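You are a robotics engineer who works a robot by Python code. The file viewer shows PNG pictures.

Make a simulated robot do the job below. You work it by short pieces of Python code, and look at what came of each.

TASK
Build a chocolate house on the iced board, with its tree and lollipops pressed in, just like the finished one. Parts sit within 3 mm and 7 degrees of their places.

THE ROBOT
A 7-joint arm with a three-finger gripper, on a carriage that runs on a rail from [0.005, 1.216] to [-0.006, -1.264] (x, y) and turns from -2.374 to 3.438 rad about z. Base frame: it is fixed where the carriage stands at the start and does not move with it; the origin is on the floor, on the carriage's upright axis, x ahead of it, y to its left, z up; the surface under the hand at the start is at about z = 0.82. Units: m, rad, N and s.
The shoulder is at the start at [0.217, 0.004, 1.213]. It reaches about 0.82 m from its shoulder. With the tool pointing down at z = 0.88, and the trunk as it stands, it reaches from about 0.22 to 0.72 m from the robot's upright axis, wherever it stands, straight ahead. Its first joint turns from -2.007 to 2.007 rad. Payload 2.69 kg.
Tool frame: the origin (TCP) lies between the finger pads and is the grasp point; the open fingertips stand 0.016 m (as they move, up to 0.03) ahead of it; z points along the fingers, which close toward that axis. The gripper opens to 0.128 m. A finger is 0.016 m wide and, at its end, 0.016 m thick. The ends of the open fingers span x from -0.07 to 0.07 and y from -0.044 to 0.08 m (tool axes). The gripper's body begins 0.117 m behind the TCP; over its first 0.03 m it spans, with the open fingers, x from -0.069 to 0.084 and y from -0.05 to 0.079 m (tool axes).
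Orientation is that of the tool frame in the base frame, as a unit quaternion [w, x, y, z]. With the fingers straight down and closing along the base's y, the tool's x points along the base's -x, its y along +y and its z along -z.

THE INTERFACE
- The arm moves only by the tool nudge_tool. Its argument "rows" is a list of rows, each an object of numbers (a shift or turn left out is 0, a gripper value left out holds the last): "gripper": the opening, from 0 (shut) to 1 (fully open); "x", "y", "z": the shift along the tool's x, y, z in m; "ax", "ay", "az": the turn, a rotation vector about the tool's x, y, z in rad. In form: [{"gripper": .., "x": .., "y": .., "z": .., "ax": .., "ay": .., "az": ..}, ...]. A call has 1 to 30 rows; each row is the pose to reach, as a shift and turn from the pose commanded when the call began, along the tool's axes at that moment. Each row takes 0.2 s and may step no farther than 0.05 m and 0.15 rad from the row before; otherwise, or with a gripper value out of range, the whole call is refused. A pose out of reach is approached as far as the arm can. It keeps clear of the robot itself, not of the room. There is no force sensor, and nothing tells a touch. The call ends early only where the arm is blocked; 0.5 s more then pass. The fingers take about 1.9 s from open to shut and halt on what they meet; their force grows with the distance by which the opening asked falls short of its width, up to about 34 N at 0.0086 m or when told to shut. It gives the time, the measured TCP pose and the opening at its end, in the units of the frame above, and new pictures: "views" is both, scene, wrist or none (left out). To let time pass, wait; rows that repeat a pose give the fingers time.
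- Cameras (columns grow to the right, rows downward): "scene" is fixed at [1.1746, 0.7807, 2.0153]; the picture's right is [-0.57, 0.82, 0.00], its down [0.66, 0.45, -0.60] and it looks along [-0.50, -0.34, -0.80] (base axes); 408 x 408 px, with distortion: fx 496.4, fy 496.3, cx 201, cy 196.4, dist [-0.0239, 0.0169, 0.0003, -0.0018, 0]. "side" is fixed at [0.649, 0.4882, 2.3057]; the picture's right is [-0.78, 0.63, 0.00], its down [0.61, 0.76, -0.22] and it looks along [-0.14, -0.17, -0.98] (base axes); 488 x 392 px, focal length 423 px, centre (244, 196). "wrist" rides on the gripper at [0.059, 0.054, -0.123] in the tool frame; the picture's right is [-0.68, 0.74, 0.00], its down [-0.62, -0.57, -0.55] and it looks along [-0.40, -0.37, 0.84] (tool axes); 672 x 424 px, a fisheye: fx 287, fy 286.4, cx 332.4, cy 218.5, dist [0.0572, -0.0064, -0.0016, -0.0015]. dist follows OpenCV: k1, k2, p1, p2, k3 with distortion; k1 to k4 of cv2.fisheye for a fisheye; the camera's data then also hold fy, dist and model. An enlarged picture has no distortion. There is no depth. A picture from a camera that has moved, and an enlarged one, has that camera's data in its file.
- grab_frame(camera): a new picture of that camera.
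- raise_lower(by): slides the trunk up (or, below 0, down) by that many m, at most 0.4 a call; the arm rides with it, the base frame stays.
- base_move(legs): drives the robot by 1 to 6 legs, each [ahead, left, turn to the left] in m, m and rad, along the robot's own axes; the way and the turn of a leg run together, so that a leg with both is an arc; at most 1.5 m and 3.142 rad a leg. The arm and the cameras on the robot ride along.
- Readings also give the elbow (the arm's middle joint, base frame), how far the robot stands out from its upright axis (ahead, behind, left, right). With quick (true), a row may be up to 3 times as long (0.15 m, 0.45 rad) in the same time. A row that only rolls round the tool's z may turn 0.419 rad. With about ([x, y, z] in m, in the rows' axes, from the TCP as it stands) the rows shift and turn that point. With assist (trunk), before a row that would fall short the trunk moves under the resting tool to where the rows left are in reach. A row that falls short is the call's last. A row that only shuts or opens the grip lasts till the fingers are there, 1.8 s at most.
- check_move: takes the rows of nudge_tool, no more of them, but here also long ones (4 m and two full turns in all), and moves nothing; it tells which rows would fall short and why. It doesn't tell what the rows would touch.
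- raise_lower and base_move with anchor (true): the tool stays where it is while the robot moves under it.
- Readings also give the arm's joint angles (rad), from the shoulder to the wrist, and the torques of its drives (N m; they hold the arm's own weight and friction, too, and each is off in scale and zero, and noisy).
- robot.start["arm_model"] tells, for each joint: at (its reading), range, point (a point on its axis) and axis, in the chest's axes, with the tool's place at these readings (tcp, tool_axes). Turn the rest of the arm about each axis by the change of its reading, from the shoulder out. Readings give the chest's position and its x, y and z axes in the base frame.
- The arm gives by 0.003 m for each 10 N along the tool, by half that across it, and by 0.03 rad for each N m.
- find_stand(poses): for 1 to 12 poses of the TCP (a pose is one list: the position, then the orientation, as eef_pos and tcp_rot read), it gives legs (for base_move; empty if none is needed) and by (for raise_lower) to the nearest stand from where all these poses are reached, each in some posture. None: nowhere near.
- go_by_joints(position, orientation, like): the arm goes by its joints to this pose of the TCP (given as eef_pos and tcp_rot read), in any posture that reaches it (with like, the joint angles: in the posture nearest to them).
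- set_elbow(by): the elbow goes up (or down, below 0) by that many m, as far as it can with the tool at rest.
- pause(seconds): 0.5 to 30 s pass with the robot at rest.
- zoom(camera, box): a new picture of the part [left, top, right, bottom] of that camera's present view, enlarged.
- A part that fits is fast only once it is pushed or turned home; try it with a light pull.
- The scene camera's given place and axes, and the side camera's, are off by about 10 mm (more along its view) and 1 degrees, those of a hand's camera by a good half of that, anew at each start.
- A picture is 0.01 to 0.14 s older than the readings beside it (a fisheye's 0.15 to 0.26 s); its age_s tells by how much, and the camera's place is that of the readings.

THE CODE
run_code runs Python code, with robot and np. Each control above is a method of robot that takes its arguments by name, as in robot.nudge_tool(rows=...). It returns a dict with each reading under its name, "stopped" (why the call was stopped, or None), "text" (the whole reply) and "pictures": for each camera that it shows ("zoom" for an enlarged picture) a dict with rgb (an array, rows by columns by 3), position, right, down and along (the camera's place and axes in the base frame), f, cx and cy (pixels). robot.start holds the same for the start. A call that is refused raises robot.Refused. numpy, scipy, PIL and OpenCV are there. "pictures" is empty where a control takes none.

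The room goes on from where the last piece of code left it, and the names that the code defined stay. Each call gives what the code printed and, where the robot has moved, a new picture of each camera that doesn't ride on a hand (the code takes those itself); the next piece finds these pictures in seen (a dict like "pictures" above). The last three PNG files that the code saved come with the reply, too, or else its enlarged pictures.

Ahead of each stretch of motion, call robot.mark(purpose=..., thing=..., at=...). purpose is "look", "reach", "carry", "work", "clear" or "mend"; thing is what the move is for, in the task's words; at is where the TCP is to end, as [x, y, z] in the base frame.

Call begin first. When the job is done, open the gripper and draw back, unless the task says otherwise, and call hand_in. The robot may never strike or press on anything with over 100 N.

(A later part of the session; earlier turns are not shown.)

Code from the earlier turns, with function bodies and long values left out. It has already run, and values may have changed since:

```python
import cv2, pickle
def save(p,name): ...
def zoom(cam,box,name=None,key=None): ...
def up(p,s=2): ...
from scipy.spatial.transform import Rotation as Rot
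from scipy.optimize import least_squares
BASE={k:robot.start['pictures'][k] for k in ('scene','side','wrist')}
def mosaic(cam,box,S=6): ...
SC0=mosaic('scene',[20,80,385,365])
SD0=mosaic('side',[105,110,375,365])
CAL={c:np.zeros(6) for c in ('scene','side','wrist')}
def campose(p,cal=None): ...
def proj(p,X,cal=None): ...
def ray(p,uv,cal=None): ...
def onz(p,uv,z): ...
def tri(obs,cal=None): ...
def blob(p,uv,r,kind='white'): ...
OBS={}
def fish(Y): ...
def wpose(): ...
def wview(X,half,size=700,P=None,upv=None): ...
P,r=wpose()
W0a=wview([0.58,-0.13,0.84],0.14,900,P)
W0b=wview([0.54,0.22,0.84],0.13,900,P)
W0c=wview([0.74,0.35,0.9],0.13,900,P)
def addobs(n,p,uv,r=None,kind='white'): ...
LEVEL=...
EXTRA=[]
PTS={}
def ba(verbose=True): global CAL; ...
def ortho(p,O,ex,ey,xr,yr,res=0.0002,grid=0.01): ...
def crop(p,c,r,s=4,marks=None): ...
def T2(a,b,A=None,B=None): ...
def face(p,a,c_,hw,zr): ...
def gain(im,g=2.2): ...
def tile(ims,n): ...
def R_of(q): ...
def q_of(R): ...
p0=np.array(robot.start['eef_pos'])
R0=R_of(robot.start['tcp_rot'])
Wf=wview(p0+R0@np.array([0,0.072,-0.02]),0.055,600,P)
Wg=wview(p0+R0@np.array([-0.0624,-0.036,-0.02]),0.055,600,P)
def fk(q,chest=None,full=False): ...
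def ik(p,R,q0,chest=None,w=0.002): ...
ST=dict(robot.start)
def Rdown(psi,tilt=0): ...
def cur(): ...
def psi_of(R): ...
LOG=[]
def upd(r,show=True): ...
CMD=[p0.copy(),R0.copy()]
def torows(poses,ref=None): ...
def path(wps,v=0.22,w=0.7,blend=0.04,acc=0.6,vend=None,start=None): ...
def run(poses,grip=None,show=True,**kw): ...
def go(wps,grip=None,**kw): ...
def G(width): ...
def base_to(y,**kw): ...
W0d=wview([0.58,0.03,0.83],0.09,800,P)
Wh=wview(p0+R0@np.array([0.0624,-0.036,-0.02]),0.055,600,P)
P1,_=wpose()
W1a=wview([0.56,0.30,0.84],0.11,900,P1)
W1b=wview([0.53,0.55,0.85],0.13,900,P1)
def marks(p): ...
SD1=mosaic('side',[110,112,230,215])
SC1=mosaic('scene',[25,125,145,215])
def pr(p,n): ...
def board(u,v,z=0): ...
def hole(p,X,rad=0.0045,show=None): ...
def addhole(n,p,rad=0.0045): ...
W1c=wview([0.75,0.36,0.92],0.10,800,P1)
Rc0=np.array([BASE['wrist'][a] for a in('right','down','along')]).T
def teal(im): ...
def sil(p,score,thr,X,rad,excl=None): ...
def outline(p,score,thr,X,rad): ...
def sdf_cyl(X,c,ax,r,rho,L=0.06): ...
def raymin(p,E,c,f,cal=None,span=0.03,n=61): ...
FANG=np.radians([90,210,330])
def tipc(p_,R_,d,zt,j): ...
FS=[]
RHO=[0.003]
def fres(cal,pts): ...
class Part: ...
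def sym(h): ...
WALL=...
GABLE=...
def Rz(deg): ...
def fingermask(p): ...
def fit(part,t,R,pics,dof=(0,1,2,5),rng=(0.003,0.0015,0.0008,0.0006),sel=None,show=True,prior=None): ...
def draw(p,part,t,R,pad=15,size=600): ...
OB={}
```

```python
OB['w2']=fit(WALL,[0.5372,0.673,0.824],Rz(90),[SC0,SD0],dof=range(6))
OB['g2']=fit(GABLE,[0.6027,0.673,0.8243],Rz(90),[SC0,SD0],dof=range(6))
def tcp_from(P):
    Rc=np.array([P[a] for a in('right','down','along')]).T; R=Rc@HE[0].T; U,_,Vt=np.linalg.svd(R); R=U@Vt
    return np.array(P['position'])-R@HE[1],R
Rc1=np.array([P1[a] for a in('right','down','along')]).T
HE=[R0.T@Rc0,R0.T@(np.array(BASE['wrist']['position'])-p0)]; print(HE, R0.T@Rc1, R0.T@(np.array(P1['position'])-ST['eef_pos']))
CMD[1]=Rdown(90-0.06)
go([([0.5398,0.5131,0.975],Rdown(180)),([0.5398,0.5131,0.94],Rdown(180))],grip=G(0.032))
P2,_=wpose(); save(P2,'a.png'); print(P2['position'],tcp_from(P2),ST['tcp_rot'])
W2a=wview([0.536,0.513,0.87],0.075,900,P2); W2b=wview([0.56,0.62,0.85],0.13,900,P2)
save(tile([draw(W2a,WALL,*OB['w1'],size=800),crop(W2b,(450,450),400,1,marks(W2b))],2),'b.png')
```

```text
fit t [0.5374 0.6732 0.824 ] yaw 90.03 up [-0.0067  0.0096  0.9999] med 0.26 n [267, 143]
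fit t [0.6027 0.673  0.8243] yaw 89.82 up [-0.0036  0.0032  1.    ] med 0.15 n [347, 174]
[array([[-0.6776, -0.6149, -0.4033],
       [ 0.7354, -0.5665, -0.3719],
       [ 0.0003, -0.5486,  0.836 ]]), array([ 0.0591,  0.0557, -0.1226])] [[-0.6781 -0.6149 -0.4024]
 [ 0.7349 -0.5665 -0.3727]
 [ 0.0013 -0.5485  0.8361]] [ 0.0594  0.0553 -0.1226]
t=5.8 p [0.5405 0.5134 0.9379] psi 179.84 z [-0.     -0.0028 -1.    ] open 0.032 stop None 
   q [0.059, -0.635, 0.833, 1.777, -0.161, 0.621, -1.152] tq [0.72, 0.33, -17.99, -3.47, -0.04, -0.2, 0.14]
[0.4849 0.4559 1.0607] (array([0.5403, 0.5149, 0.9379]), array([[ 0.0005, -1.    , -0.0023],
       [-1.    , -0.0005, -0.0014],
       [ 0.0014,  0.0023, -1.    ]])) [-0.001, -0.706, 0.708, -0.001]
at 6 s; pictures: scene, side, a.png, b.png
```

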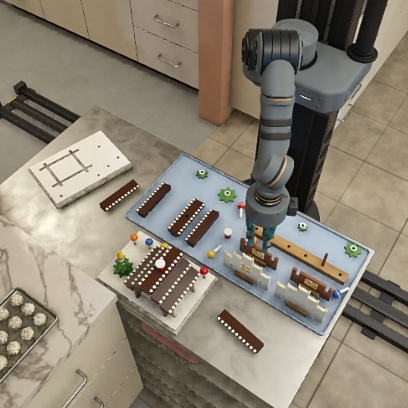

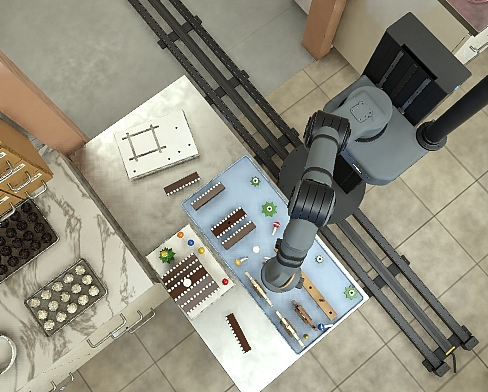

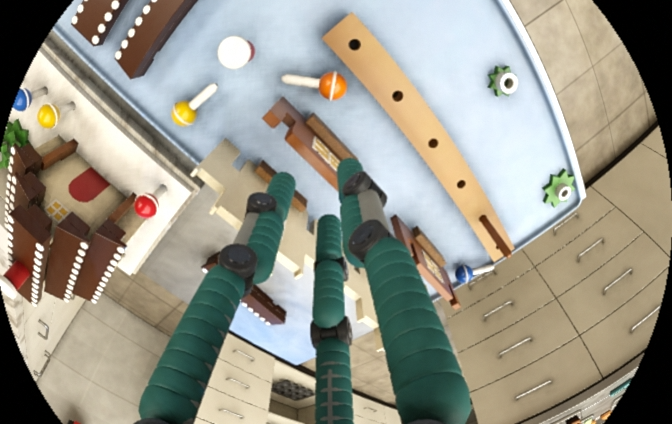

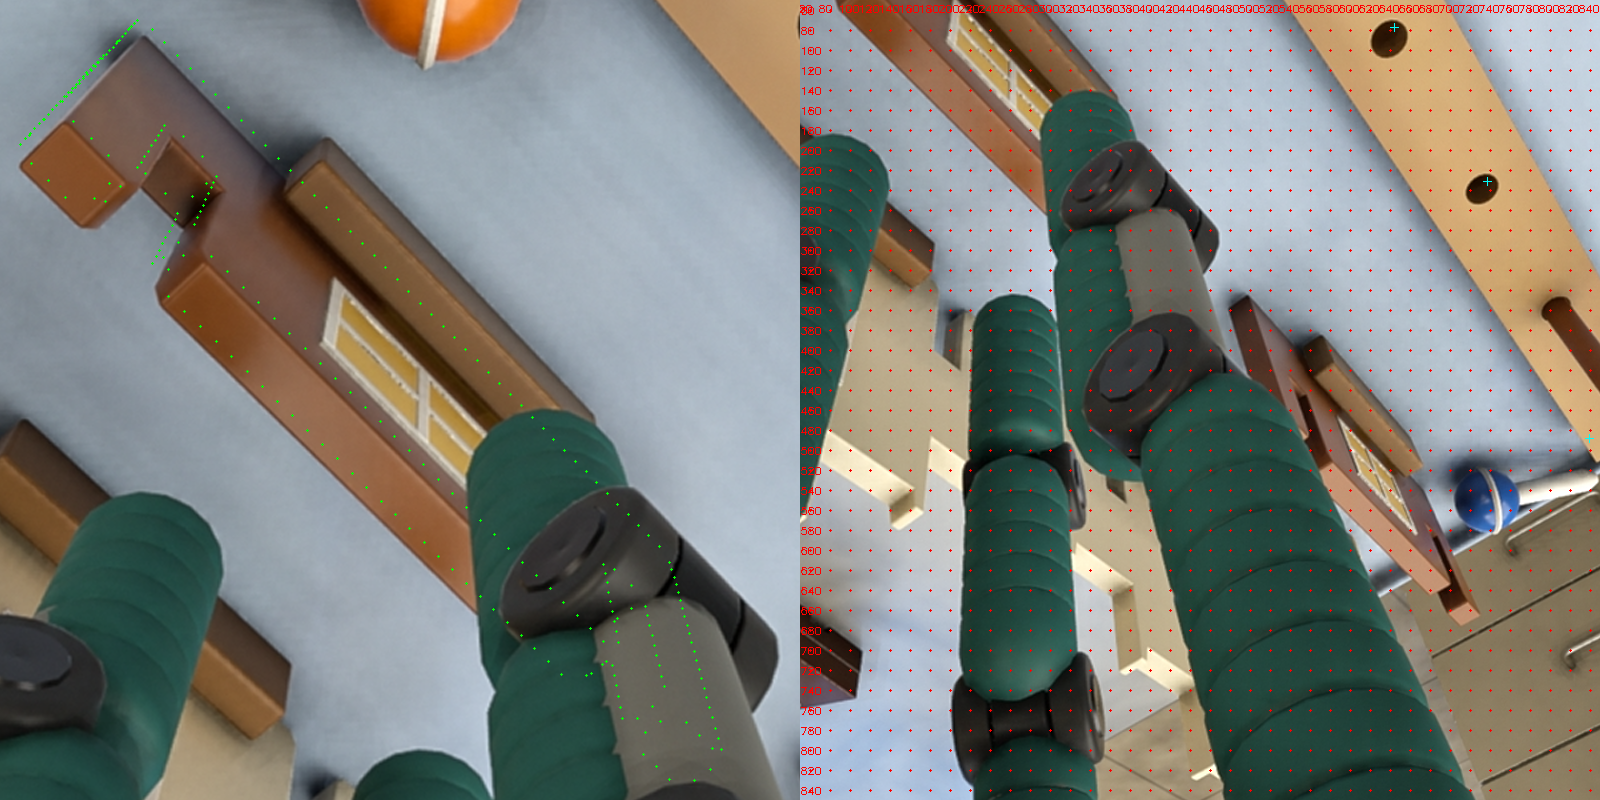

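```python
HE=[(R0.T@Rc0+R0.T@Rc1)/2,np.array([0.059,0.0545,-0.1228])]; U_,_,V_=np.linalg.svd(HE[0]); HE[0]=U_@V_
STS=[]
def mkst(P,eef):
    p,R=tcp_from(P); st=dict(p0=(p+np.array(eef))/2,R0=R,d=np.zeros(6),eef=np.array(eef)); STS.append(st); return st
def stpose(st,d=None):
    d=st['d'] if d is None else d
    return st['p0']+d[:3],Rot.from_rotvec(d[3:]).as_matrix()@st['R0']
def campose(p,cal=None):
    cal=cal or CAL; c=cal[p['cam']]
    if p['cam']=='wrist':
        st=p['st']; tp,tR=stpose(st,cal.get(id(st))); R=tR@HE[0]; pos=tp+tR@HE[1]
    else:
        if 'Rn' not in p:
            U,_,Vt=np.linalg.svd(np.array([p['right'],p['down'],p['along']]).T); p['Rn']=U@Vt
        R=p['Rn']; pos=np.array(p['position'])
    return R@Rot.from_rotvec(c[:3]).as_matrix()@p.get('Rv',np.eye(3)), pos+R@c[3:]
S0=mkst(P,p0); S1=mkst(P1,LOG[0]['eef_pos']); S2=mkst(P2,ST['eef_pos'])
for w in (P,W0a,W0b,W0c,W0d,Wf,Wg,Wh): w['st']=S0
for w in (P1,W1a,W1b,W1c): w['st']=S1
for w in (P2,W2a,W2b): w['st']=S2
_wview=wview
def wview(X,half,size=700,P=None,upv=None):
    P=P or PW; v=_wview(X,half,size,P,upv); v['st']=P['st']; return v
def station():
    global PW
    PW,_=wpose(); PW['st']=mkst(PW,ST['eef_pos']); return PW
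PW=P2
def czoom(cam,X,half=None):
    """6x (or wider) picture of a fixed camera about X"""
    B=BASE[cam]; B['cam']=cam; H,W=B['rgb'].shape[:2]; R,t=campose(B); Y=(np.array(X)-t)@R; xy=Y[:2]/Y[2]
    if cam=='scene':
        k1,k2,p1,p2,k3=B['dist']; r2=xy@xy; x,y=xy; xy=xy*(1+k1*r2+k2*r2*r2)+np.array([2*p1*x*y+p2*(r2+2*x*x),p1*(r2+2*y*y)+2*p2*x*y])
    u=xy*B['f']+[B['cx'],B['cy']]; hw,hh=W/12,H/12
    if half is not None and half*B['f']/Y[2]>hh:
        a=half*B['f']/Y[2]; return mosaic(cam,[u[0]-max(a,hw),u[1]-a,u[0]+max(a,hw),u[1]+a])
    p=robot.zoom(camera=cam,box=[float(u[0]-hw),float(u[1]-hh),float(u[0]+hw),float(u[1]+hh)])['pictures']['zoom']; p['cam']=cam; return p
W2c=wview([0.462,0.50,0.84],0.06,800); W2d=wview([0.462,0.59,0.84],0.05,600); W2e=wview([0.70,0.39,0.93],0.08,800); W2f=wview([0.575,0.31,0.84],0.06,700)
pc,Rc_=stpose(S2); W2g=wview(pc+Rc_@[0,0,0.02],0.04,700); C2=czoom('scene',pc)
save(tile([crop(w,(w['cx'],w['cy']),350,1,marks(w)) for w in (W2e,W2f,W2g)]+[up(C2,1.7)],2),'a.png')
for n in('h1','h2'): addhole(n,W2c)
for n in('h3','h4'): addhole(n,W2d)
```

```text
h1 wrist r 4.57 e 0.44 [-1.4587  0.3613] False
h2 wrist r 4.48 e 0.05 [2.969  1.2512] True
h3 wrist r 4.49 e 0.02 [2.9946 1.0174] True
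h4 wrist r 4.47 e 0.02 [2.7986 0.6049] True
at 6 s; pictures: a.png
```

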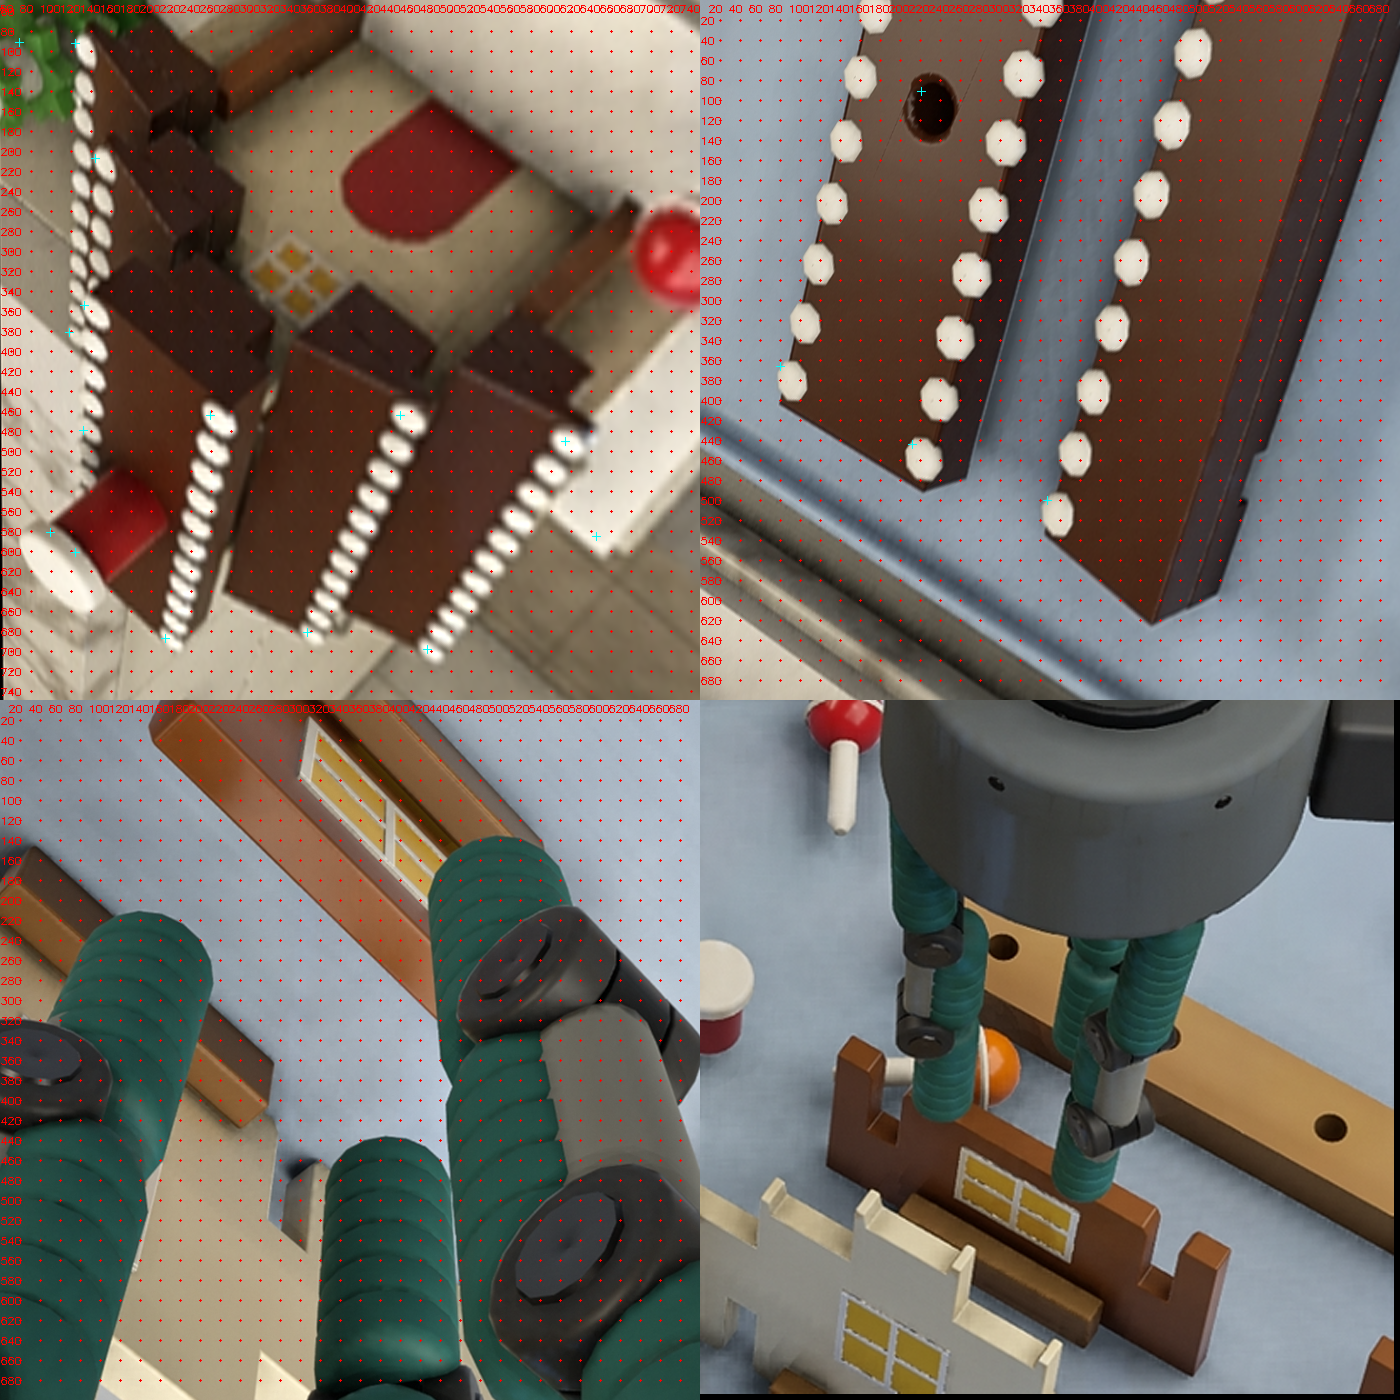

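```python
PTS['h1']=PTS['h1']+[0.003,0.0013,0]; addhole('h1',W2c)
for n,uv in dict(pRa_0=(91.5,381),pRb_0=(223.5,458),pB_0=(357.5,513.5)).items(): addobs(n,W2f,uv)
for n,uv in dict(m4_10=(268,467),m5_10=(459,468),m6_10=(624,493),m2_10=(154,213)).items(): addobs(n,W2e,uv)
FS=[(pic,j,E,S0,0.072,0) for pic,j,E in [f[:3] for f in FS]]
def sel_pts(p,box,n=30):
    s=cv2.resize(cv2.GaussianBlur(teal(p['rgb']),(0,0),0.7),None,fx=3,fy=3,interpolation=cv2.INTER_LINEAR)
    cs,_=cv2.findContours((s>0.11).astype(np.uint8),cv2.RETR_LIST,cv2.CHAIN_APPROX_NONE)
    E=np.concatenate([q[:,0] for q in cs if len(q)>150]).astype(float); E=(E+0.5)/3-0.5
    E=E[(E[:,0]>box[0])&(E[:,0]<box[2])&(E[:,1]>box[1])&(E[:,1]<box[3])]; return E[::max(1,len(E)//n)]
e0=np.vstack([sel_pts(W2g,(420,125,590,200),30),sel_pts(W2g,(420,200,445,300),10)])
e2=np.vstack([sel_pts(W2g,(50,200,225,310),30),sel_pts(W2g,(170,310,225,400),10)])
e1=sel_pts(W2g,(310,425,452,580),40)
c2=sel_pts(C2,(120,218,168,255),25); c1=sel_pts(C2,(200,270,250,302),25)
FS+=[(W2g,0,e0,S2,0.024,1),(W2g,2,e2,S2,0.024,1),(W2g,1,e1,S2,0.024,1),(C2,2,c2,S2,0.024,1),(C2,1,c1,S2,0.024,1)]
FP=dict(zt=0.029,rho=0.004,r=0.008,dd0=0.,dd1=0.)
def ba(verbose=True,free=None):
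    global CAL
    names=[n for n in OBS if len(OBS[n])>=2]
    sts=[s for s in STS if any(p.get('st') is s for n in names for p,uv in OBS[n])]
    fk_=list(FP)
    def unpack(x):
        cal={c:x[6*i:6*i+6] for i,c in enumerate(('scene','side','wrist'))}
        for i,s in enumerate(sts): cal[id(s)]=x[18+6*i:24+6*i]
        return cal,dict(zip(fk_,x[18+6*len(sts):]))
    def res(x,det=False):
        cal,fp=unpack(x); out=[]; pts={}; D={}; cache={}
        for n in names:
            A=np.zeros((3,3));b=np.zeros(3);rs=[]
            for p,uv in OBS[n]:
                if id(p) not in cache: cache[id(p)]=campose(p,cal)
                R,t=cache[id(p)]; d=R@np.array([(uv[0]-p['cx'])/p['f'],(uv[1]-p['cy'])/p['f'],1]); d/=np.linalg.norm(d)
                M=np.eye(3)-np.outer(d,d); A+=M;b+=M@t; rs.append((t,M))
            sg=0.0001 if n[0] in 'hb' else 0.0003
            X=np.linalg.solve(A,b); pts[n]=X; e=[M@(X-t)/sg for t,M in rs]; out+=e; D[n]=max(np.linalg.norm(q) for q in e)*sg*1e3
        for L in LEVEL:
            z=np.array([pts[n][2] for n in L if n in pts]); out.append((z-z.mean())/(0.0002 if L[0][0] in 'hb' else 0.0005))
        for c,(sr,st) in dict(scene=(0.012,0.008),side=(0.012,0.008),wrist=(0.008,0.005)).items():
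            out.append(cal[c][:3]/sr); out.append(cal[c][3:]/np.array([st,st,st*1.5]))
        for s in sts: out.append(cal[id(s)]/np.array([0.0005]*3+[0.0012]*3))
        fe=[]
        for pic,j,E,s,d,cl in FS:
            tp,tR=stpose(s,cal[id(s)]); c=tipc(tp,tR,d+fp['dd%d'%cl],fp['zt'] if cl else 0.016,j)
            fe.append(raymin(pic,E[::2],c,lambda X:sdf_cyl(X,c,tR[:,2],fp['r'],fp['rho']),cal,0.02,21)/0.0004)
        out+=fe; out.append([fp['dd0']/0.001,fp['dd1']/0.001,(fp['rho']-0.004)/0.003])
        return (pts,D,fe) if det else np.concatenate(out)
    x0=np.concatenate([CAL[c] for c in ('scene','side','wrist')]+[s['d'] for s in sts]+[[FP[k_] for k_ in fk_]])
    s=least_squares(res,x0,loss='soft_l1',x_scale=0.003,max_nfev=40)
    cal,fp=unpack(s.x); pts,D,fe=res(s.x,True); PTS.update(pts); FP.update(fp)
    CAL={c:cal[c] for c in('scene','side','wrist')}
    for st in sts: st['d']=cal[id(st)]
    if verbose:
        print(CAL,{k_:round(v,5) for k_,v in FP.items()}); print('sd',np.sqrt(np.diag(np.linalg.inv(s.jac.T@s.jac)))[:18]); print('worst',sorted([(round(float(v),2),n) for n,v in D.items()])[::-1][:8])
        for st in sts: print(' st',st['d']*1e3,'true-eef',(stpose(st)[0]-st['eef'])*1e3)
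        print('fingers',[round(float(np.sqrt((e**2).mean())*0.4),2) for e in fe])
    return D
D=ba(); print(PTS['byel'],PTS['h1'],np.linalg.norm(PTS['byel']-PTS['bred']),np.linalg.norm(PTS['h1']-PTS['h6']))
```

```text
h1 wrist r 4.44 e 0.02 [-0.0097  0.2474] True
{'scene': array([ 0.0012, -0.0058,  0.0031, -0.0063,  0.0044, -0.0175]), 'side': array([ 0.0003,  0.001 , -0.0049,  0.0023, -0.0009,  0.0054]), 'wrist': array([-0.0126,  0.0041, -0.0034,  0.0067, -0.0019, -0.0111])} {'zt': np.float64(0.03063), 'rho': np.float64(0.00269), 'r': np.float64(0.00767), 'dd0': np.float64(0.00037), 'dd1': np.float64(0.0003)}
sd [0.001  0.001  0.001  0.0013 0.0013 0.0024 0.0015 0.0015 0.0011 0.0021 0.0021 0.0025 0.0012 0.0013 0.0008 0.0002 0.0005 0.0007]
worst [(0.64, 'm6_10'), (0.54, 'm3_10'), (0.51, 's4'), (0.4, 'pRa_10'), (0.38, 'm1_10'), (0.34, 'pA_10'), (0.31, 'm2_10'), (0.28, 'pA_0')]
 st [ 0.0968  0.0423 -0.1861 -0.7616 -1.275   0.4584] true-eef [ 0.0796  0.6725 -0.2837]
 st [ 0.3318 -0.2305 -0.3785 -0.6005 -0.5888 -0.7464] true-eef [ 0.099   0.1394 -0.4809]
 st [-0.6285  0.1795  1.6945 -1.061   1.8921 -0.0336] true-eef [-1.3666  0.8887  1.5918]
fingers [0.19, 0.13, 0.08, 0.11, 0.12, 0.22, 0.2, 1.01, 0.27, 1.58]
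[ 0.5668 -0.0407  0.8438] [0.4612 0.4646 0.8425] 0.1301888344603873 0.26024997303307185
at 6 s; pictures: none, as the robot has not moved
```

```python
for i in (7,9):
    pic,j,E,s,d,cl=FS[i]; tp,tR=stpose(s); c=tipc(tp,tR,d+FP['dd1'],FP['zt'],j)
    e=raymin(pic,E,c,lambda X:sdf_cyl(X,c,tR[:,2],FP['r'],FP['rho'])); FS[i]=(pic,j,E[abs(e)<0.0007],s,d,cl)
D=ba()
OB['w1']=fit(WALL,OB['w1'][0]+[0,0.001,0],Rz(90),[SC0,SD0,W1b,W2a],dof=range(6))
for n,pt in (('g1',GABLE),('w2',WALL),('g2',GABLE)): OB[n]=fit(pt,OB[n][0]+[0,0.001,0],Rz(90),[SC0,SD0],dof=range(6))
print(stpose(S2),CMD)
# board frame from the slots
SL=Part([(-70,-46.5),(70,-46.5),(70,-37.5),(-70,-37.5)],0.01,[[1,0,0],[0,1,0],[0,0,1]])
class Flat:
    def __init__(s,segs):
        S=[];T=[]
        for a,b in segs:
            a=np.r_[a,0]*1e-3;b=np.r_[b,0]*1e-3;L=np.linalg.norm(b-a);k_=max(1,int((L-0.002)/0.002))
            for t in (np.arange(k_)+0.5)/k_: S.append(a+(b-a)*(0.001+t*(L-0.002))/L); T.append((b-a)/L)
        s.S=np.array(S); s.T=np.array(T)
    def visible(s,c): return np.ones(len(s.S),bool)
sg=[]
for su in(1,-1):
    for sv in(1,-1):
        for a,b in [((0,37.5),(40.5,37.5)),((0,46.5),(40.5,46.5)),((49.5,37.5),(70,37.5)),((49.5,46.5),(70,46.5)),((70,37.5),(70,46.5)),((40.5,0),(40.5,37.5)),((49.5,0),(49.5,37.5)),((40.5,46.5),(40.5,58.5)),((49.5,46.5),(49.5,58.5)),((40.5,58.5),(49.5,58.5))]:
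            sg.append(((a[0]*su,a[1]*sv),(b[0]*su,b[1]*sv)))
SLOTS=Flat(sg)
eu=PTS['bred']-PTS['byel']; eu[2]=0; eu/=np.linalg.norm(eu); ev=np.array([-eu[1],eu[0],0])
BO,BR=fit(SLOTS,(PTS['bred']+PTS['byel'])/2-0.09*ev,Rz(np.degrees(np.arctan2(eu[1],eu[0]))),[SC1,SD1,W0a],rng=(0.0012,0.0008,0.0006))
for n in ('bred','byel','bblu','bora','btree'): print(n,BR.T@(PTS[n]-BO)*1e3)
save(tile([draw(W2a,WALL,*OB['w1']),draw(SC1,SLOTS,BO,BR)],2),'a.png')
```

```text
{'scene': array([ 0.0013, -0.0057,  0.003 , -0.0065,  0.0043, -0.0179]), 'side': array([ 0.0004,  0.0012, -0.0049,  0.002 , -0.0009,  0.0049]), 'wrist': array([-0.0124,  0.0041, -0.0034,  0.0067, -0.0016, -0.0114])} {'zt': np.float64(0.03057), 'rho': np.float64(0.00331), 'r': np.float64(0.00769), 'dd0': np.float64(0.00038), 'dd1': np.float64(0.00034)}
sd [0.001  0.001  0.001  0.0013 0.0013 0.0024 0.0015 0.0015 0.0011 0.0021 0.0021 0.0025 0.0012 0.0013 0.0008 0.0002 0.0005 0.0007]
worst [(0.65, 'm6_10'), (0.54, 'm3_10'), (0.51, 's4'), (0.4, 'pRa_10'), (0.39, 'm1_10'), (0.34, 'pA_10'), (0.31, 'm2_10'), (0.29, 'm5_10')]
 st [ 0.0938  0.0166 -0.1932 -0.8021 -1.4092  0.4572] true-eef [ 0.0767  0.6468 -0.2908]
 st [ 0.3437 -0.2488 -0.3655 -0.6601 -0.6648 -0.7316] true-eef [ 0.1109  0.121  -0.4679]
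 st [-0.6558  0.2274  1.6773 -1.0147  1.7057 -0.0333] true-eef [-1.3939  0.9365  1.5746]
fingers [0.19, 0.13, 0.08, 0.11, 0.13, 0.19, 0.19, 0.17, 0.28, 0.27]
fit t [0.536  0.5144 0.8254] yaw 89.94 up [ 0.0074 -0.0051  1.    ] med 0.21 n [250, 142, 141, 139]
fit t [0.6021 0.5143 0.8255] yaw 89.98 up [-0.0078 -0.0013  1.    ] med 0.14 n [355, 178]
fit t [0.5374 0.6742 0.8253] yaw 90.06 up [-0.0043  0.0096  0.9999] med 0.23 n [267, 142]
fit t [0.6027 0.6741 0.8254] yaw 89.81 up [-0.003   0.0025  1.    ] med 0.16 n [345, 174]
(array([0.5391, 0.5143, 0.9395]), array([[ 0.0008, -1.    , -0.0044],
       [-1.    , -0.0008, -0.0021],
       [ 0.0021,  0.0044, -1.    ]])) [array([0.5398, 0.5131, 0.94  ]), array([[-0., -1.,  0.],
       [-1.,  0.,  0.],
       [-0.,  0., -1.]])]
fit t [ 0.6021 -0.1462  0.8442] yaw -17.34 up [0. 0. 1.] med 0.08 n [424, 424, 414]
bred [65.0947 90.2152  0.1476]
byel [-65.095   90.1805  -0.0147]
bblu [-108.1617   78.1953    0.0774]
bora [-151.2768   66.1359    0.0255]
btree [-128.1709  -11.9916    0.1114]
at 6 s; pictures: a.png
```

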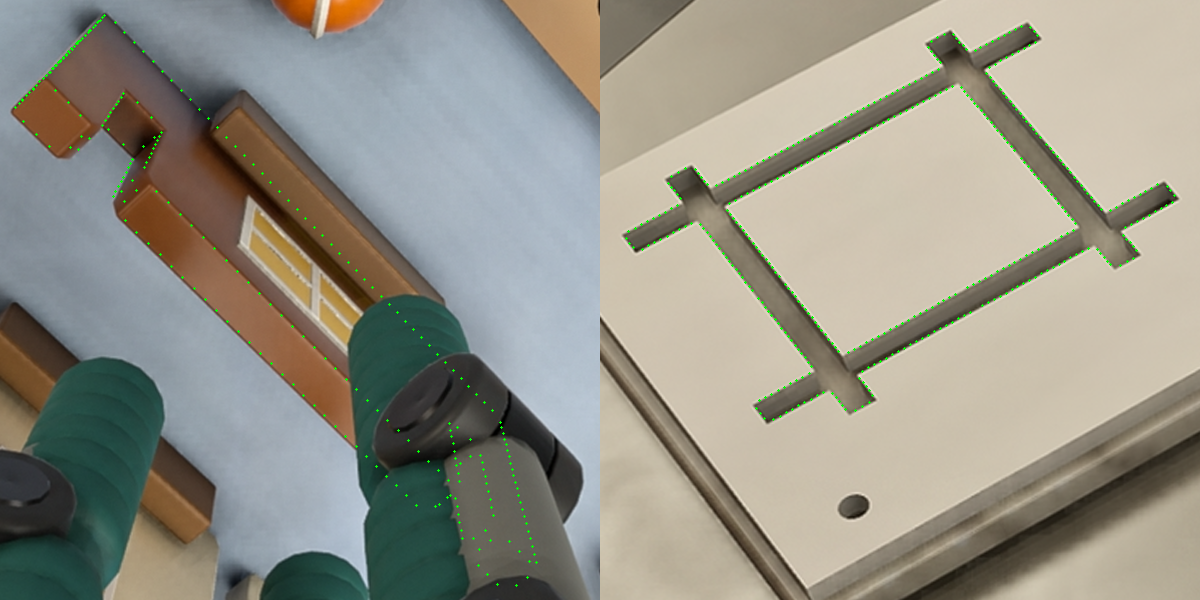

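```python
def anchor(st=None): CMD[:]=[a.copy() for a in stpose(st or PW['st'])]
def grip(w,n=1,show=True): return run([(CMD[0],CMD[1],G(w))]*n,show=show)
anchor()
t,R=OB['w1']; pg=np.array([t[0]+0.0038,t[1],0.8905])
go([(pg,Rdown(180))],v=0.1)
grip(0.008)
station(); Wa=wview(t+[0,-0.02,0.04],0.06,800); Ca=czoom('scene',t+[0,0,0.04])
save(tile([draw(Wa,WALL,t,R),draw(Ca,WALL,t,R)],2),'a.png')
```

```text
t=7.0 p [0.5403 0.5148 0.8899] psi 179.84 z [ 0.0057  0.0028 -1.    ] open 0.032 stop None 
   q [0.063, -0.641, 0.965, 1.756, -0.122, 0.48, -1.112] tq [0.66, 0.18, -18.55, -2.91, -0.09, -0.21, 0.1]
t=8.1 p [0.5401 0.5148 0.8898] psi 179.84 z [ 0.0042  0.0042 -1.    ] open 0.0156 stop None 
   q [0.063, -0.642, 0.965, 1.756, -0.122, 0.48, -1.112] tq [0.43, 0.96, -18.33, -3.33, -0.16, 0.0, 0.07]
at 10 s; pictures: scene, side, a.png
```

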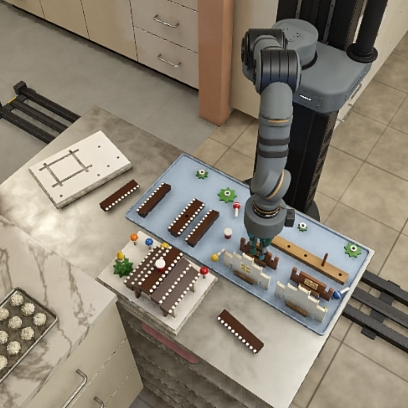

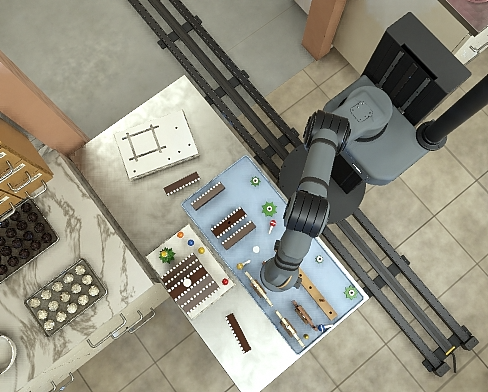

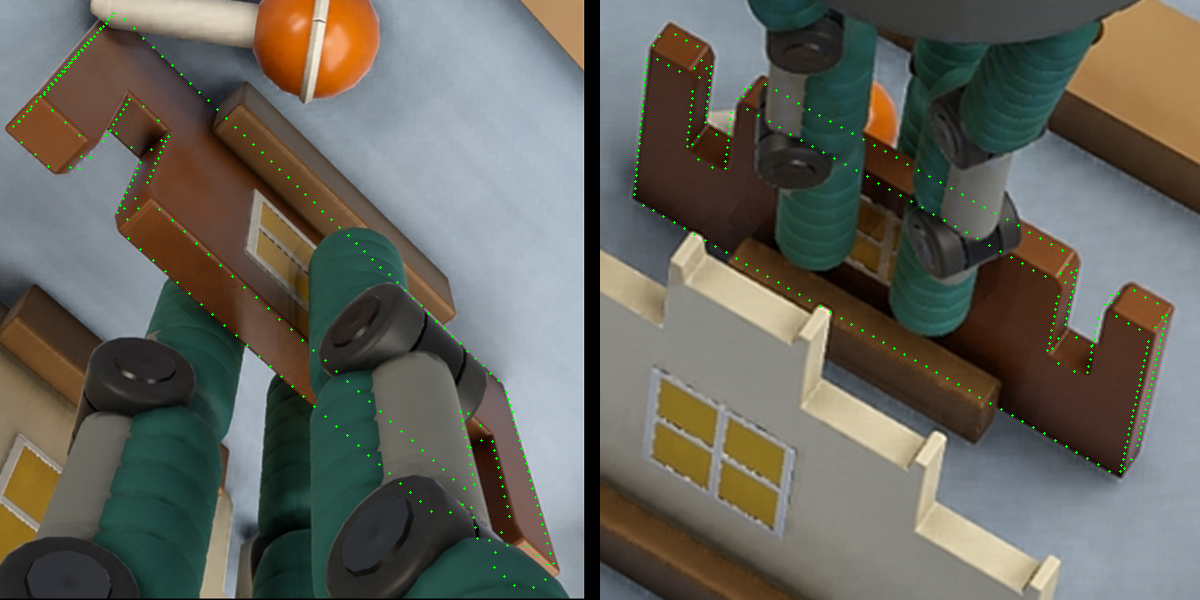

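```python
def bpt(u,v,z=0): return BO+BR@np.array([u,v,z])
BY=np.degrees(np.arctan2(BR[1,0],BR[0,0]))
def inhand(t,R,st=None):
    p,Rt=stpose(st or PW['st']); return Rt.T@(t-p),Rt.T@R
def tcp_for(t,R,H): Rt=R@H[1].T; return t-Rt@H[0],Rt
t,R=fit(WALL,t,R,[Wa,Ca],dof=range(6)); H=inhand(t,R); print(H)
tgt=(bpt(0.045,0,0.008),Rz(BY+90)); pp,Rp=tcp_for(*tgt,H)
robot.mark(purpose='carry',thing='first side wall of the chocolate house',at=[float(a) for a in pp-[0,0,0.016]])
go([(CMD[0]+[0,0,0.075],CMD[1])],v=0.15)
def base_to(y,**kw):
    b0=np.array(ST['chest position']); e0=np.array(ST['eef_pos']); dy=y-b0[1]
    r=robot.base_move(legs=[[0,float(dy),0]],**kw); upd(r); print('   base',r['robot x, y, heading'],r['chest position'])
    if not kw.get('anchor'): CMD[0]=CMD[0]+((np.array(r['chest position'])-b0)+(np.array(r['eef_pos'])-e0))/2*[1,1,0]
    return r
base_to(0.0)
go([(pp+[0,0,0.04],Rp),(pp,Rp)],blend=0.03)
station(); save(PW,'a.png')
```

```text
fit t [0.5363 0.5143 0.8261] yaw 90.03 up [-0.0113  0.0027  0.9999] med 0.15 n [133, 228]
(array([-0.    ,  0.0038,  0.0636]), array([[-1.    ,  0.0014, -0.0048],
       [ 0.0013,  1.    ,  0.009 ],
       [ 0.0049,  0.009 , -0.9999]]))
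t=11.3 p [0.5414 0.5149 0.966 ] psi 179.84 z [ 0.0028  0.0028 -1.    ] open 0.0156 stop None 
   q [0.054, -0.63, 0.754, 1.787, -0.178, 0.689, -1.171] tq [0.06, 1.18, -17.94, -4.25, -0.11, -0.21, 0.11]
t=14.2 p [0.5388 0.2057 0.9649] psi 180.00 z [ 0.0042  0.0014 -1.    ] open 0.0156 stop None 
   q [0.056, -0.632, 0.754, 1.789, -0.178, 0.688, -1.171] tq [0.4, 1.08, -17.5, -4.12, -0.25, 0.06, 0.09]
   base [0.0029, 0.0029, 0.0] [0.0001, 0.0045, 1.2324]
t=17.2 p [ 0.651  -0.1608  0.9149] psi 162.92 z [-0.0043  0.0092 -0.9999] open 0.0156 stop None 
   q [0.445, -0.223, 1.094, 1.255, -0.236, 0.932, -1.744] tq [0.01, 1.25, -21.24, -4.69, 0.0, 0.05, 0.02]
at 17 s; pictures: scene, side, a.png
```

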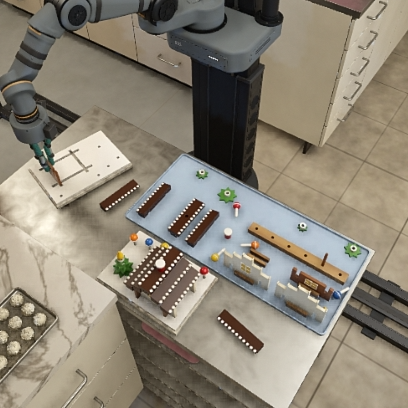

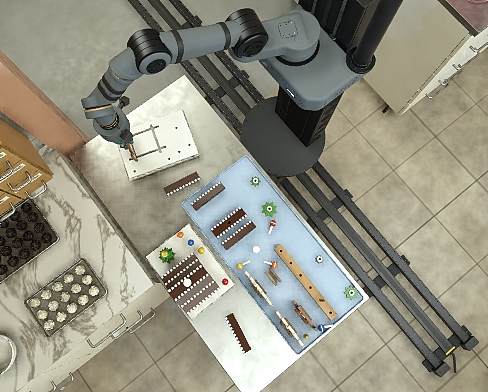

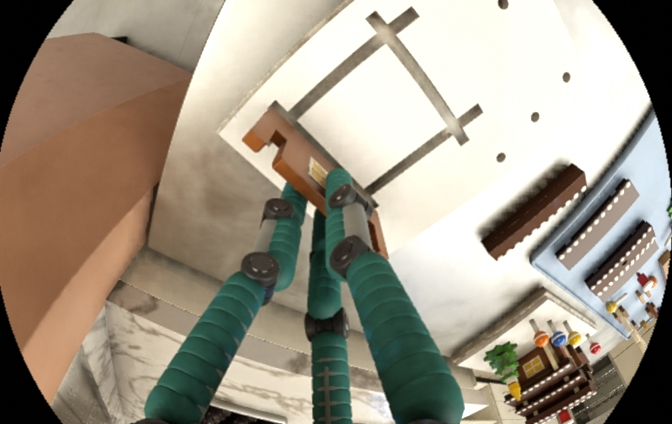

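```python
def edgedata(part,t,R,p,rg,sel=None):
    if 'fl' not in p: p['fl']=cv2.GaussianBlur(np.sqrt(p['rgb'].astype(np.float32))*16,(0,0),0.8)
    Rc,c=campose(p); v=part.visible(R.T@(c-t))
    X=part.S@R.T+t
    if sel is not None: v=v&sel(X,p)
    v=v&((X-c)@Rc[:,2]>0.02)
    X=X[v]
    if len(X)==0: return None
    U=proj(p,X); Tn=proj(p,X+part.T[v]@R.T*1e-3)-U; ln=np.linalg.norm(Tn,axis=1); Tn/=ln[:,None]; N=np.stack([-Tn[:,1],Tn[:,0]],1)
    mpp=np.linalg.norm(t-c)/p['f']; k_=max(rg/mpp,2.0); o=np.arange(-k_-1,k_+1.01,0.25); pf=0
    for a in(-1.5,0,1.5):
        G_=(U[:,None]+a*Tn[:,None]+o[None,:,None]*N[:,None]).astype(np.float32); pf=pf+cv2.remap(p['fl'],G_[...,0],G_[...,1],cv2.INTER_CUBIC)/3
    g=np.linalg.norm(pf[:,4:]-pf[:,:-4],axis=2); oo=o[2:-2]; j=(g*np.exp(-0.5*(oo/k_)**2)).argmax(1); gm=g[np.arange(len(j)),j]
    H_,W_=p['rgb'].shape[:2]; M=U+oo[j][:,None]*N; ok=(gm>5)&(j>0)&(j<len(oo)-1)&(M>6).all(1)&(M[:,0]<W_-6)&(M[:,1]<H_-6)&(ln*mpp>0.0003)
    Mi=np.round(M).astype(int).clip(0,[W_-1,H_-1]); ok&=(fingermask(p)[Mi[:,1],Mi[:,0]]==0)&(p['rgb'][Mi[:,1],Mi[:,0]].sum(1)>10)
    return (p,X[ok],M[ok],N[ok],mpp,np.minimum(1,gm[ok]/15))
def inview(X,margin=15):
    R,t=campose(PW); u=fish((np.array(X)-t)@R); return margin<u[0]<672-margin and margin<u[1]<424-margin and np.hypot(u[0]-332,u[1]-218)<320
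def locate(edges=(),holes=(),rng=(0.003,0.0015,0.0008,0.0006),show=True):
    """edges: (part,t,R,pic[,sel]); holes: names. Moves the present stop's pose so that the fixed things fit."""
    st=PW['st']; hv=[(n,wview(PTS[n],0.014,200)) for n in holes if inview(PTS[n])]
    for it,rg in enumerate(rng):
        data=[d for d in (edgedata(e[0],e[1],e[2],e[3],rg,e[4] if len(e)>4 else None) for e in edges) if d is not None]; hd=[]
        for n,p in hv:
            best=None
            for off in ([(0,0),(2,0),(-2,0),(0,2),(0,-2)] if it==0 else [(0,0)]):
                uv,r,e,Xc=hole(p,PTS[n]+np.r_[off,0]*1e-3)
                if e<0.00012 and abs(r-0.0045)<0.0004: best=uv; break
            if best is not None: hd.append((p,PTS[n],best,np.linalg.norm(PTS[n]-campose(p)[1])/p['f']))
        def res(x):
            cal=dict(CAL); cal[id(st)]=x
            return np.concatenate([((proj(p,X,cal)-M)*N).sum(1)*mpp*w*1e3 for p,X,M,N,mpp,w in data]+[np.tile((proj(p,X,cal)-uv)*mpp*1e3,12) for p,X,uv,mpp in hd]+[np.tile(x*np.array([100,100,100,50,50,50]),9)])
        s=least_squares(res,st['d'],loss='cauchy',f_scale=max(0.15,rg*250),x_scale=0.001); st['d']=s.x
    p,R=stpose(st)
    if show: print('locate d',st['d']*1e3,'med %.2f'%np.median(abs(s.fun[:-54])),'n',[len(d[1]) for d in data],len(hd),'\n   true',p,'psi %.2f'%psi_of(R),'true-cmd',(p-CMD[0])*1e3,Rot.from_matrix(R@CMD[1].T).as_rotvec()*1e3)
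    return p,R
def held(H,st=None):
    p,Rt=stpose(st or PW['st']); return p+Rt@H[0],Rt@H[1]
def inb(t,R=None):
    s='board uvz '+str(BR.T@(t-BO)*1e3)
    if R is not None: Rb=BR.T@R; s+=' yaw %.2f'%np.degrees(np.arctan2(Rb[1,0],Rb[0,0]))+' up '+str(Rb[:,2])
    return s
BH=('bred','byel','bblu','bora','btree')
Wb=wview(BO,0.085,900)
locate([(SLOTS,BO,BR,Wb)],BH)
t,R=held(H); print('pred',inb(t,R))
Wa=wview(t+[0,0,0.03],0.065,800); Ca=czoom('scene',t+[0,0,0.02]); Da=czoom('side',t+[0,0,0.02])
t2,R2=fit(WALL,t,R,[Wa,Ca,Da],dof=range(6)); print('seen',inb(t2,R2))
save(tile([draw(Wa,WALL,t2,R2),draw(Ca,WALL,t2,R2),draw(Da,WALL,t2,R2),draw(Wb,SLOTS,BO,BR)],2),'a.png')
```

```text
locate d [ 0.0691  0.1035 -1.0477 -2.4873 -4.4534 -1.4575] med 0.04 n [339] 3 
   true [ 0.6516 -0.1607  0.9141] psi 162.97 true-cmd [ 2.5046  0.478  -1.733 ] [-1.2034 -7.1192  6.8419]
pred board uvz [47.7008  1.2368  6.238 ] yaw 90.39 up [-0.0072 -0.001   1.    ]
fit t [ 0.6475 -0.1601  0.85  ] yaw 73.35 up [0.0023 0.0017 1.    ] med 0.24 n [200, 145, 172]
seen board uvz [47.4533  0.2741  5.747 ] yaw 90.70 up [0.0017 0.0023 1.    ]
at 17 s; pictures: a.png
```

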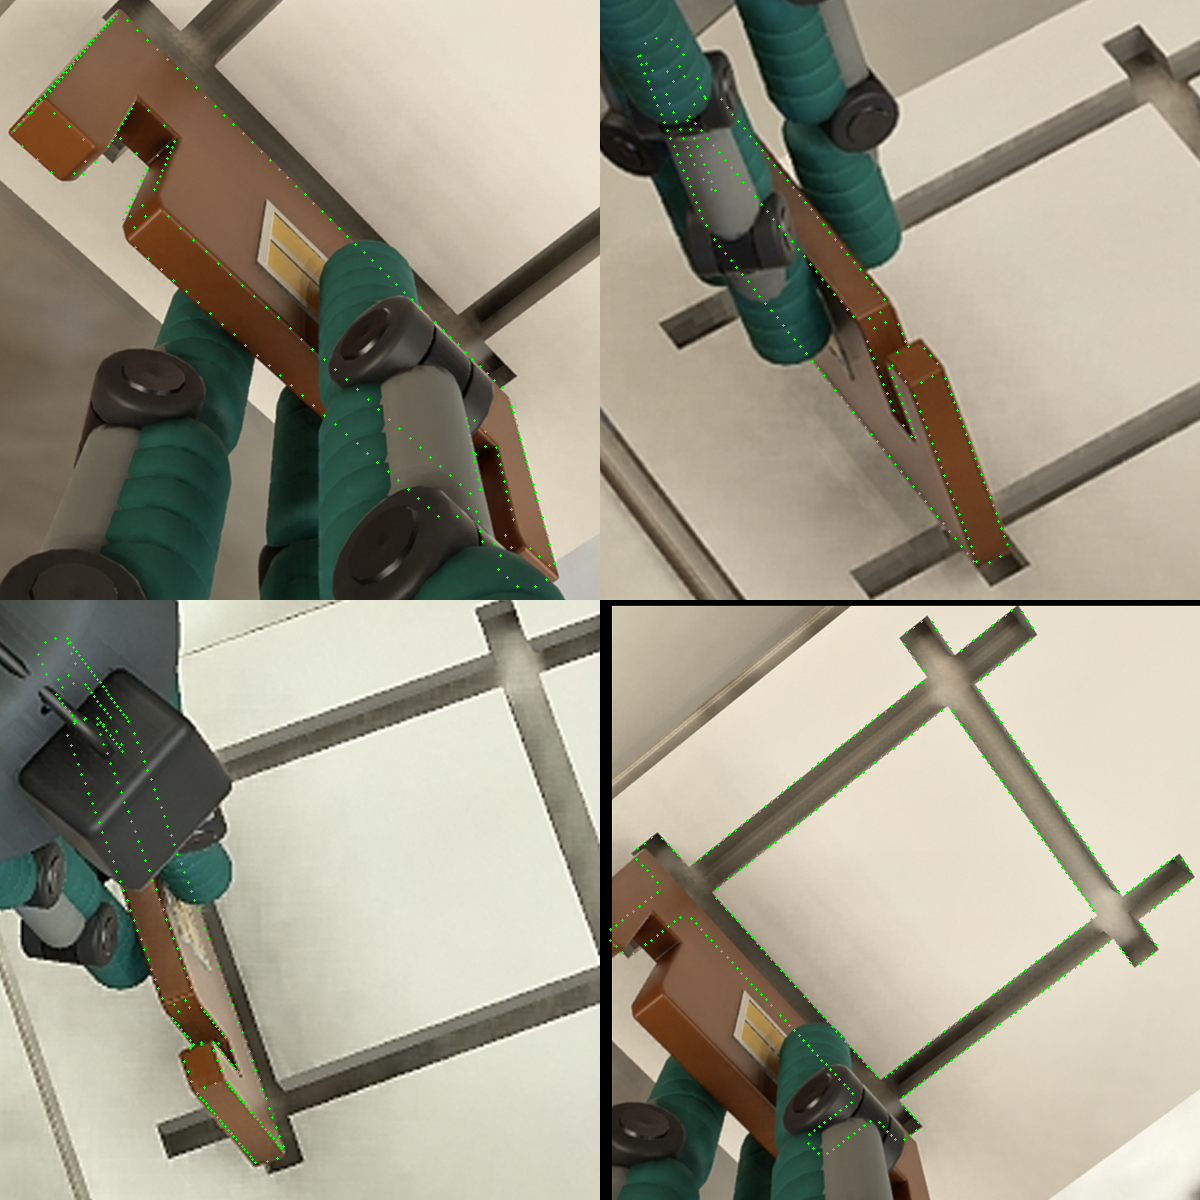

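```python
for pics in ([Wa],[Ca,Da]): a,b=fit(WALL,t2,R2,pics,dof=(0,1,5),show=False); print(inb(a,b))
def correct(t,R,tt,tR,rot=1.0):
    """command that takes the held part from its seen pose (t,R) to (tt,tR)"""
    dR=Rot.from_rotvec(Rot.from_matrix(tR@R.T).as_rotvec()*rot).as_matrix()
    return tt+dR@(CMD[0]-t),dR@CMD[1]
def measure(part,H,holes=BH,edges=None,cams=('scene','side'),dz=0.025,half=0.065,dof=range(6),rng=(0.002,0.0012,0.0008,0.0006),pic=True):
    station(); Wb=wview(BO+[0,0,0.02],0.095,900)
    locate([(SLOTS,BO,BR,Wb)] if edges is None else [(e[0],e[1],e[2],Wb)+tuple(e[3:]) for e in edges],holes)
    t,R=held(H); print('pred',inb(t,R)); pics=[wview(t+[0,0,dz],half,800)]+[czoom(c,t+[0,0,dz]) for c in cams]
    t2,R2=fit(part,t,R,pics,dof=dof,rng=rng); print('seen',inb(t2,R2))
    if pic: save(tile([draw(p,part,t2,R2,size=450) for p in pics],3),'a.png')
    return t2,R2,pics
H=inhand(t2,R2)
go([correct(t2,Rz(-0.1)@R2,bpt(0.045,0,0.0025),Rz(BY+90))],v=0.05)
t2,R2,pics=measure(WALL,H)
for pp_ in ([pics[0]],pics[1:]): a,b=fit(WALL,t2,R2,pp_,dof=(0,1,5),show=False); print(inb(a,b))
```

```text
board uvz [47.2138  0.2155  5.747 ] yaw 90.49 up [0.0017 0.0023 1.    ]
board uvz [47.6144  0.4324  5.747 ] yaw 90.85 up [0.0017 0.0023 1.    ]
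t=17.9 p [ 0.6486 -0.1596  0.9112] psi 162.28 z [-0.0027  0.0104 -0.9999] open 0.0156 stop None 
   q [0.447, -0.227, 1.091, 1.276, -0.227, 0.911, -1.73] tq [0.25, 1.48, -21.07, -4.96, -0.17, 0.1, 0.0]
locate d [ 0.3922 -0.6609 -0.4192  0.5662  0.1383 -0.1654] med 0.03 n [344] 3 
   true [ 0.649  -0.1603  0.9115] psi 162.44 true-cmd [ 2.5719  0.6203 -1.0395] [2.9195 0.8355 7.8576]
pred board uvz [44.4394  0.2746  3.2243] yaw 90.16 up [ 0.0088 -0.0016  1.    ]
fit t [ 0.6439 -0.1594  0.8487] yaw 72.39 up [0.0143 0.0042 0.9999] med 0.23 n [203, 144, 165]
seen board uvz [43.8475 -0.1786  4.525 ] yaw 89.74 up [0.0124 0.0083 0.9999]
board uvz [43.8474 -0.2122  4.525 ] yaw 89.77 up [0.0124 0.0083 0.9999]
board uvz [43.8085 -0.0175  4.525 ] yaw 89.57 up [0.0124 0.0083 0.9999]
at 18 s; pictures: scene, side, a.png
```

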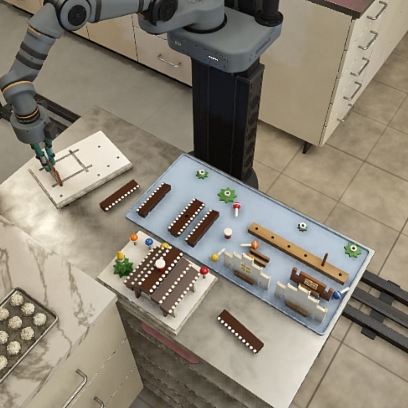

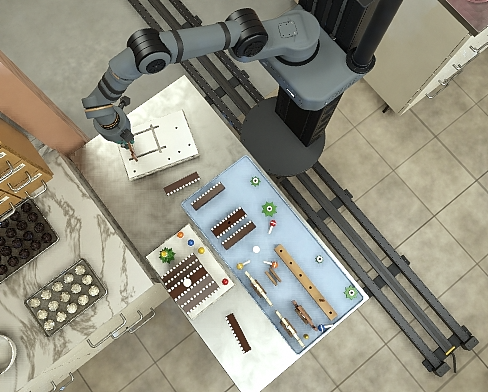

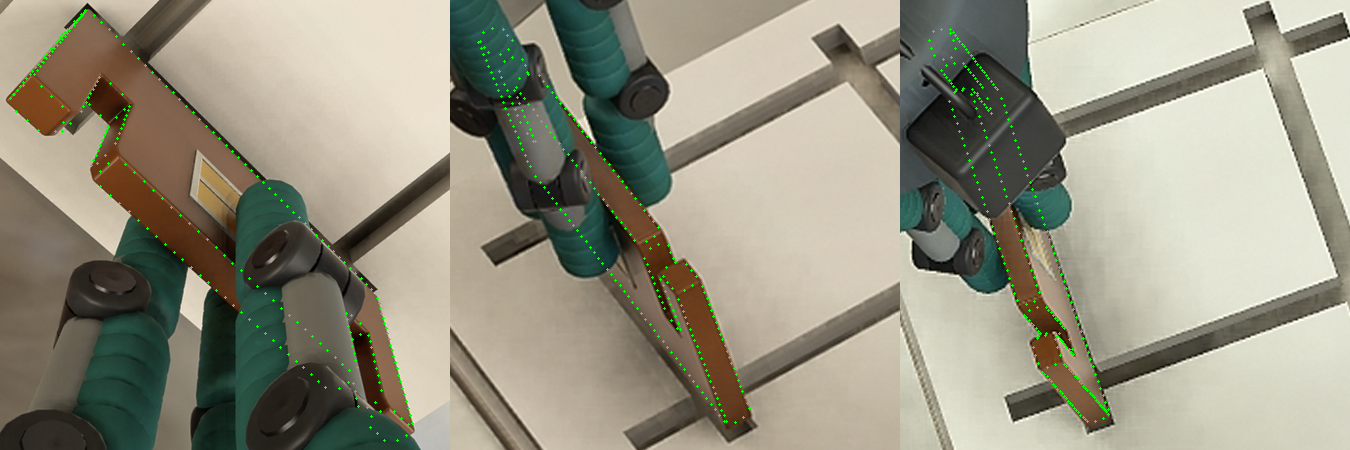

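```python
def mkwall(L=57.5,Hh=57,T=3.5,N=29): return Part(sym([(L,0),(L,Hh),(47.7,Hh),(46.5,Hh-2),(46.5,N),(37.5,N),(37.5,Hh-2),(36.3,Hh)]),T,[[1,0,0],[0,0,1],[0,1,0]])
def score(part,t,R,pics):
    t,R=fit(part,t,R,pics,dof=range(6),rng=(0.0012,0.0008,0.0006),show=False); e=[]
    for p in pics:
        _,X,M,N,mpp,w=edgedata(part,t,R,p,0.0007); e.append(((proj(p,X)-M)*N).sum(1)*mpp*1e3)
    e=np.concatenate(e); return np.mean(np.log1p((e/0.15)**2)),t,R
for kw in [{},dict(Hh=58),dict(Hh=58,N=29.5),dict(Hh=58,N=30),dict(Hh=58.5,N=29.5),dict(Hh=58,N=29.5,L=57.7),dict(Hh=58,N=29.5,T=3.7),dict(Hh=58,N=29.5,T=3.3)]:
    w_=mkwall(**kw); a=score(w_,*OB['w1'],[SC0,SD0,W1b,W2a]); b=score(w_,t2,R2,pics); print(kw,round(a[0],3),round(b[0],3),a[1],inb(b[1],b[2]))
```

```text
{} 1.336 1.538 [0.536  0.5144 0.8254] board uvz [43.8286 -0.1789  4.5865] yaw 89.72 up [0.0129 0.0086 0.9999]
{'Hh': 58} 1.408 1.546 [0.5361 0.5143 0.8244] board uvz [43.9832 -0.1222  3.9398] yaw 89.75 up [0.0077 0.0068 0.9999]
{'Hh': 58, 'N': 29.5} 1.419 1.523 [0.5361 0.5143 0.8244] board uvz [43.9598 -0.1623  4.0108] yaw 89.73 up [0.0078 0.0072 0.9999]
{'Hh': 58, 'N': 30} 1.4 1.517 [0.5361 0.5143 0.8244] board uvz [43.9601 -0.1568  4.0613] yaw 89.73 up [0.0077 0.0067 0.9999]
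{'Hh': 58.5, 'N': 29.5} 1.357 1.563 [0.5361 0.5141 0.8241] board uvz [44.0174 -0.1366  3.6939] yaw 89.72 up [0.0058 0.007  1.    ]
{'Hh': 58, 'N': 29.5, 'L': 57.7} 1.282 1.488 [0.5361 0.5143 0.8244] board uvz [43.9971 -0.0507  3.9356] yaw 89.74 up [0.0082 0.0035 1.    ]
{'Hh': 58, 'N': 29.5, 'T': 3.7} 1.207 1.396 [0.5362 0.5141 0.8245] board uvz [43.6249 -0.2493  3.6617] yaw 89.41 up [0.015  0.009  0.9998]
{'Hh': 58, 'N': 29.5, 'T': 3.3} 1.564 1.704 [0.536  0.514  0.8235] board uvz [43.8793  0.1052  3.6717] yaw 89.80 up [ 0.0054 -0.0009  1.    ]
at 18 s; pictures: none, as the robot has not moved
```

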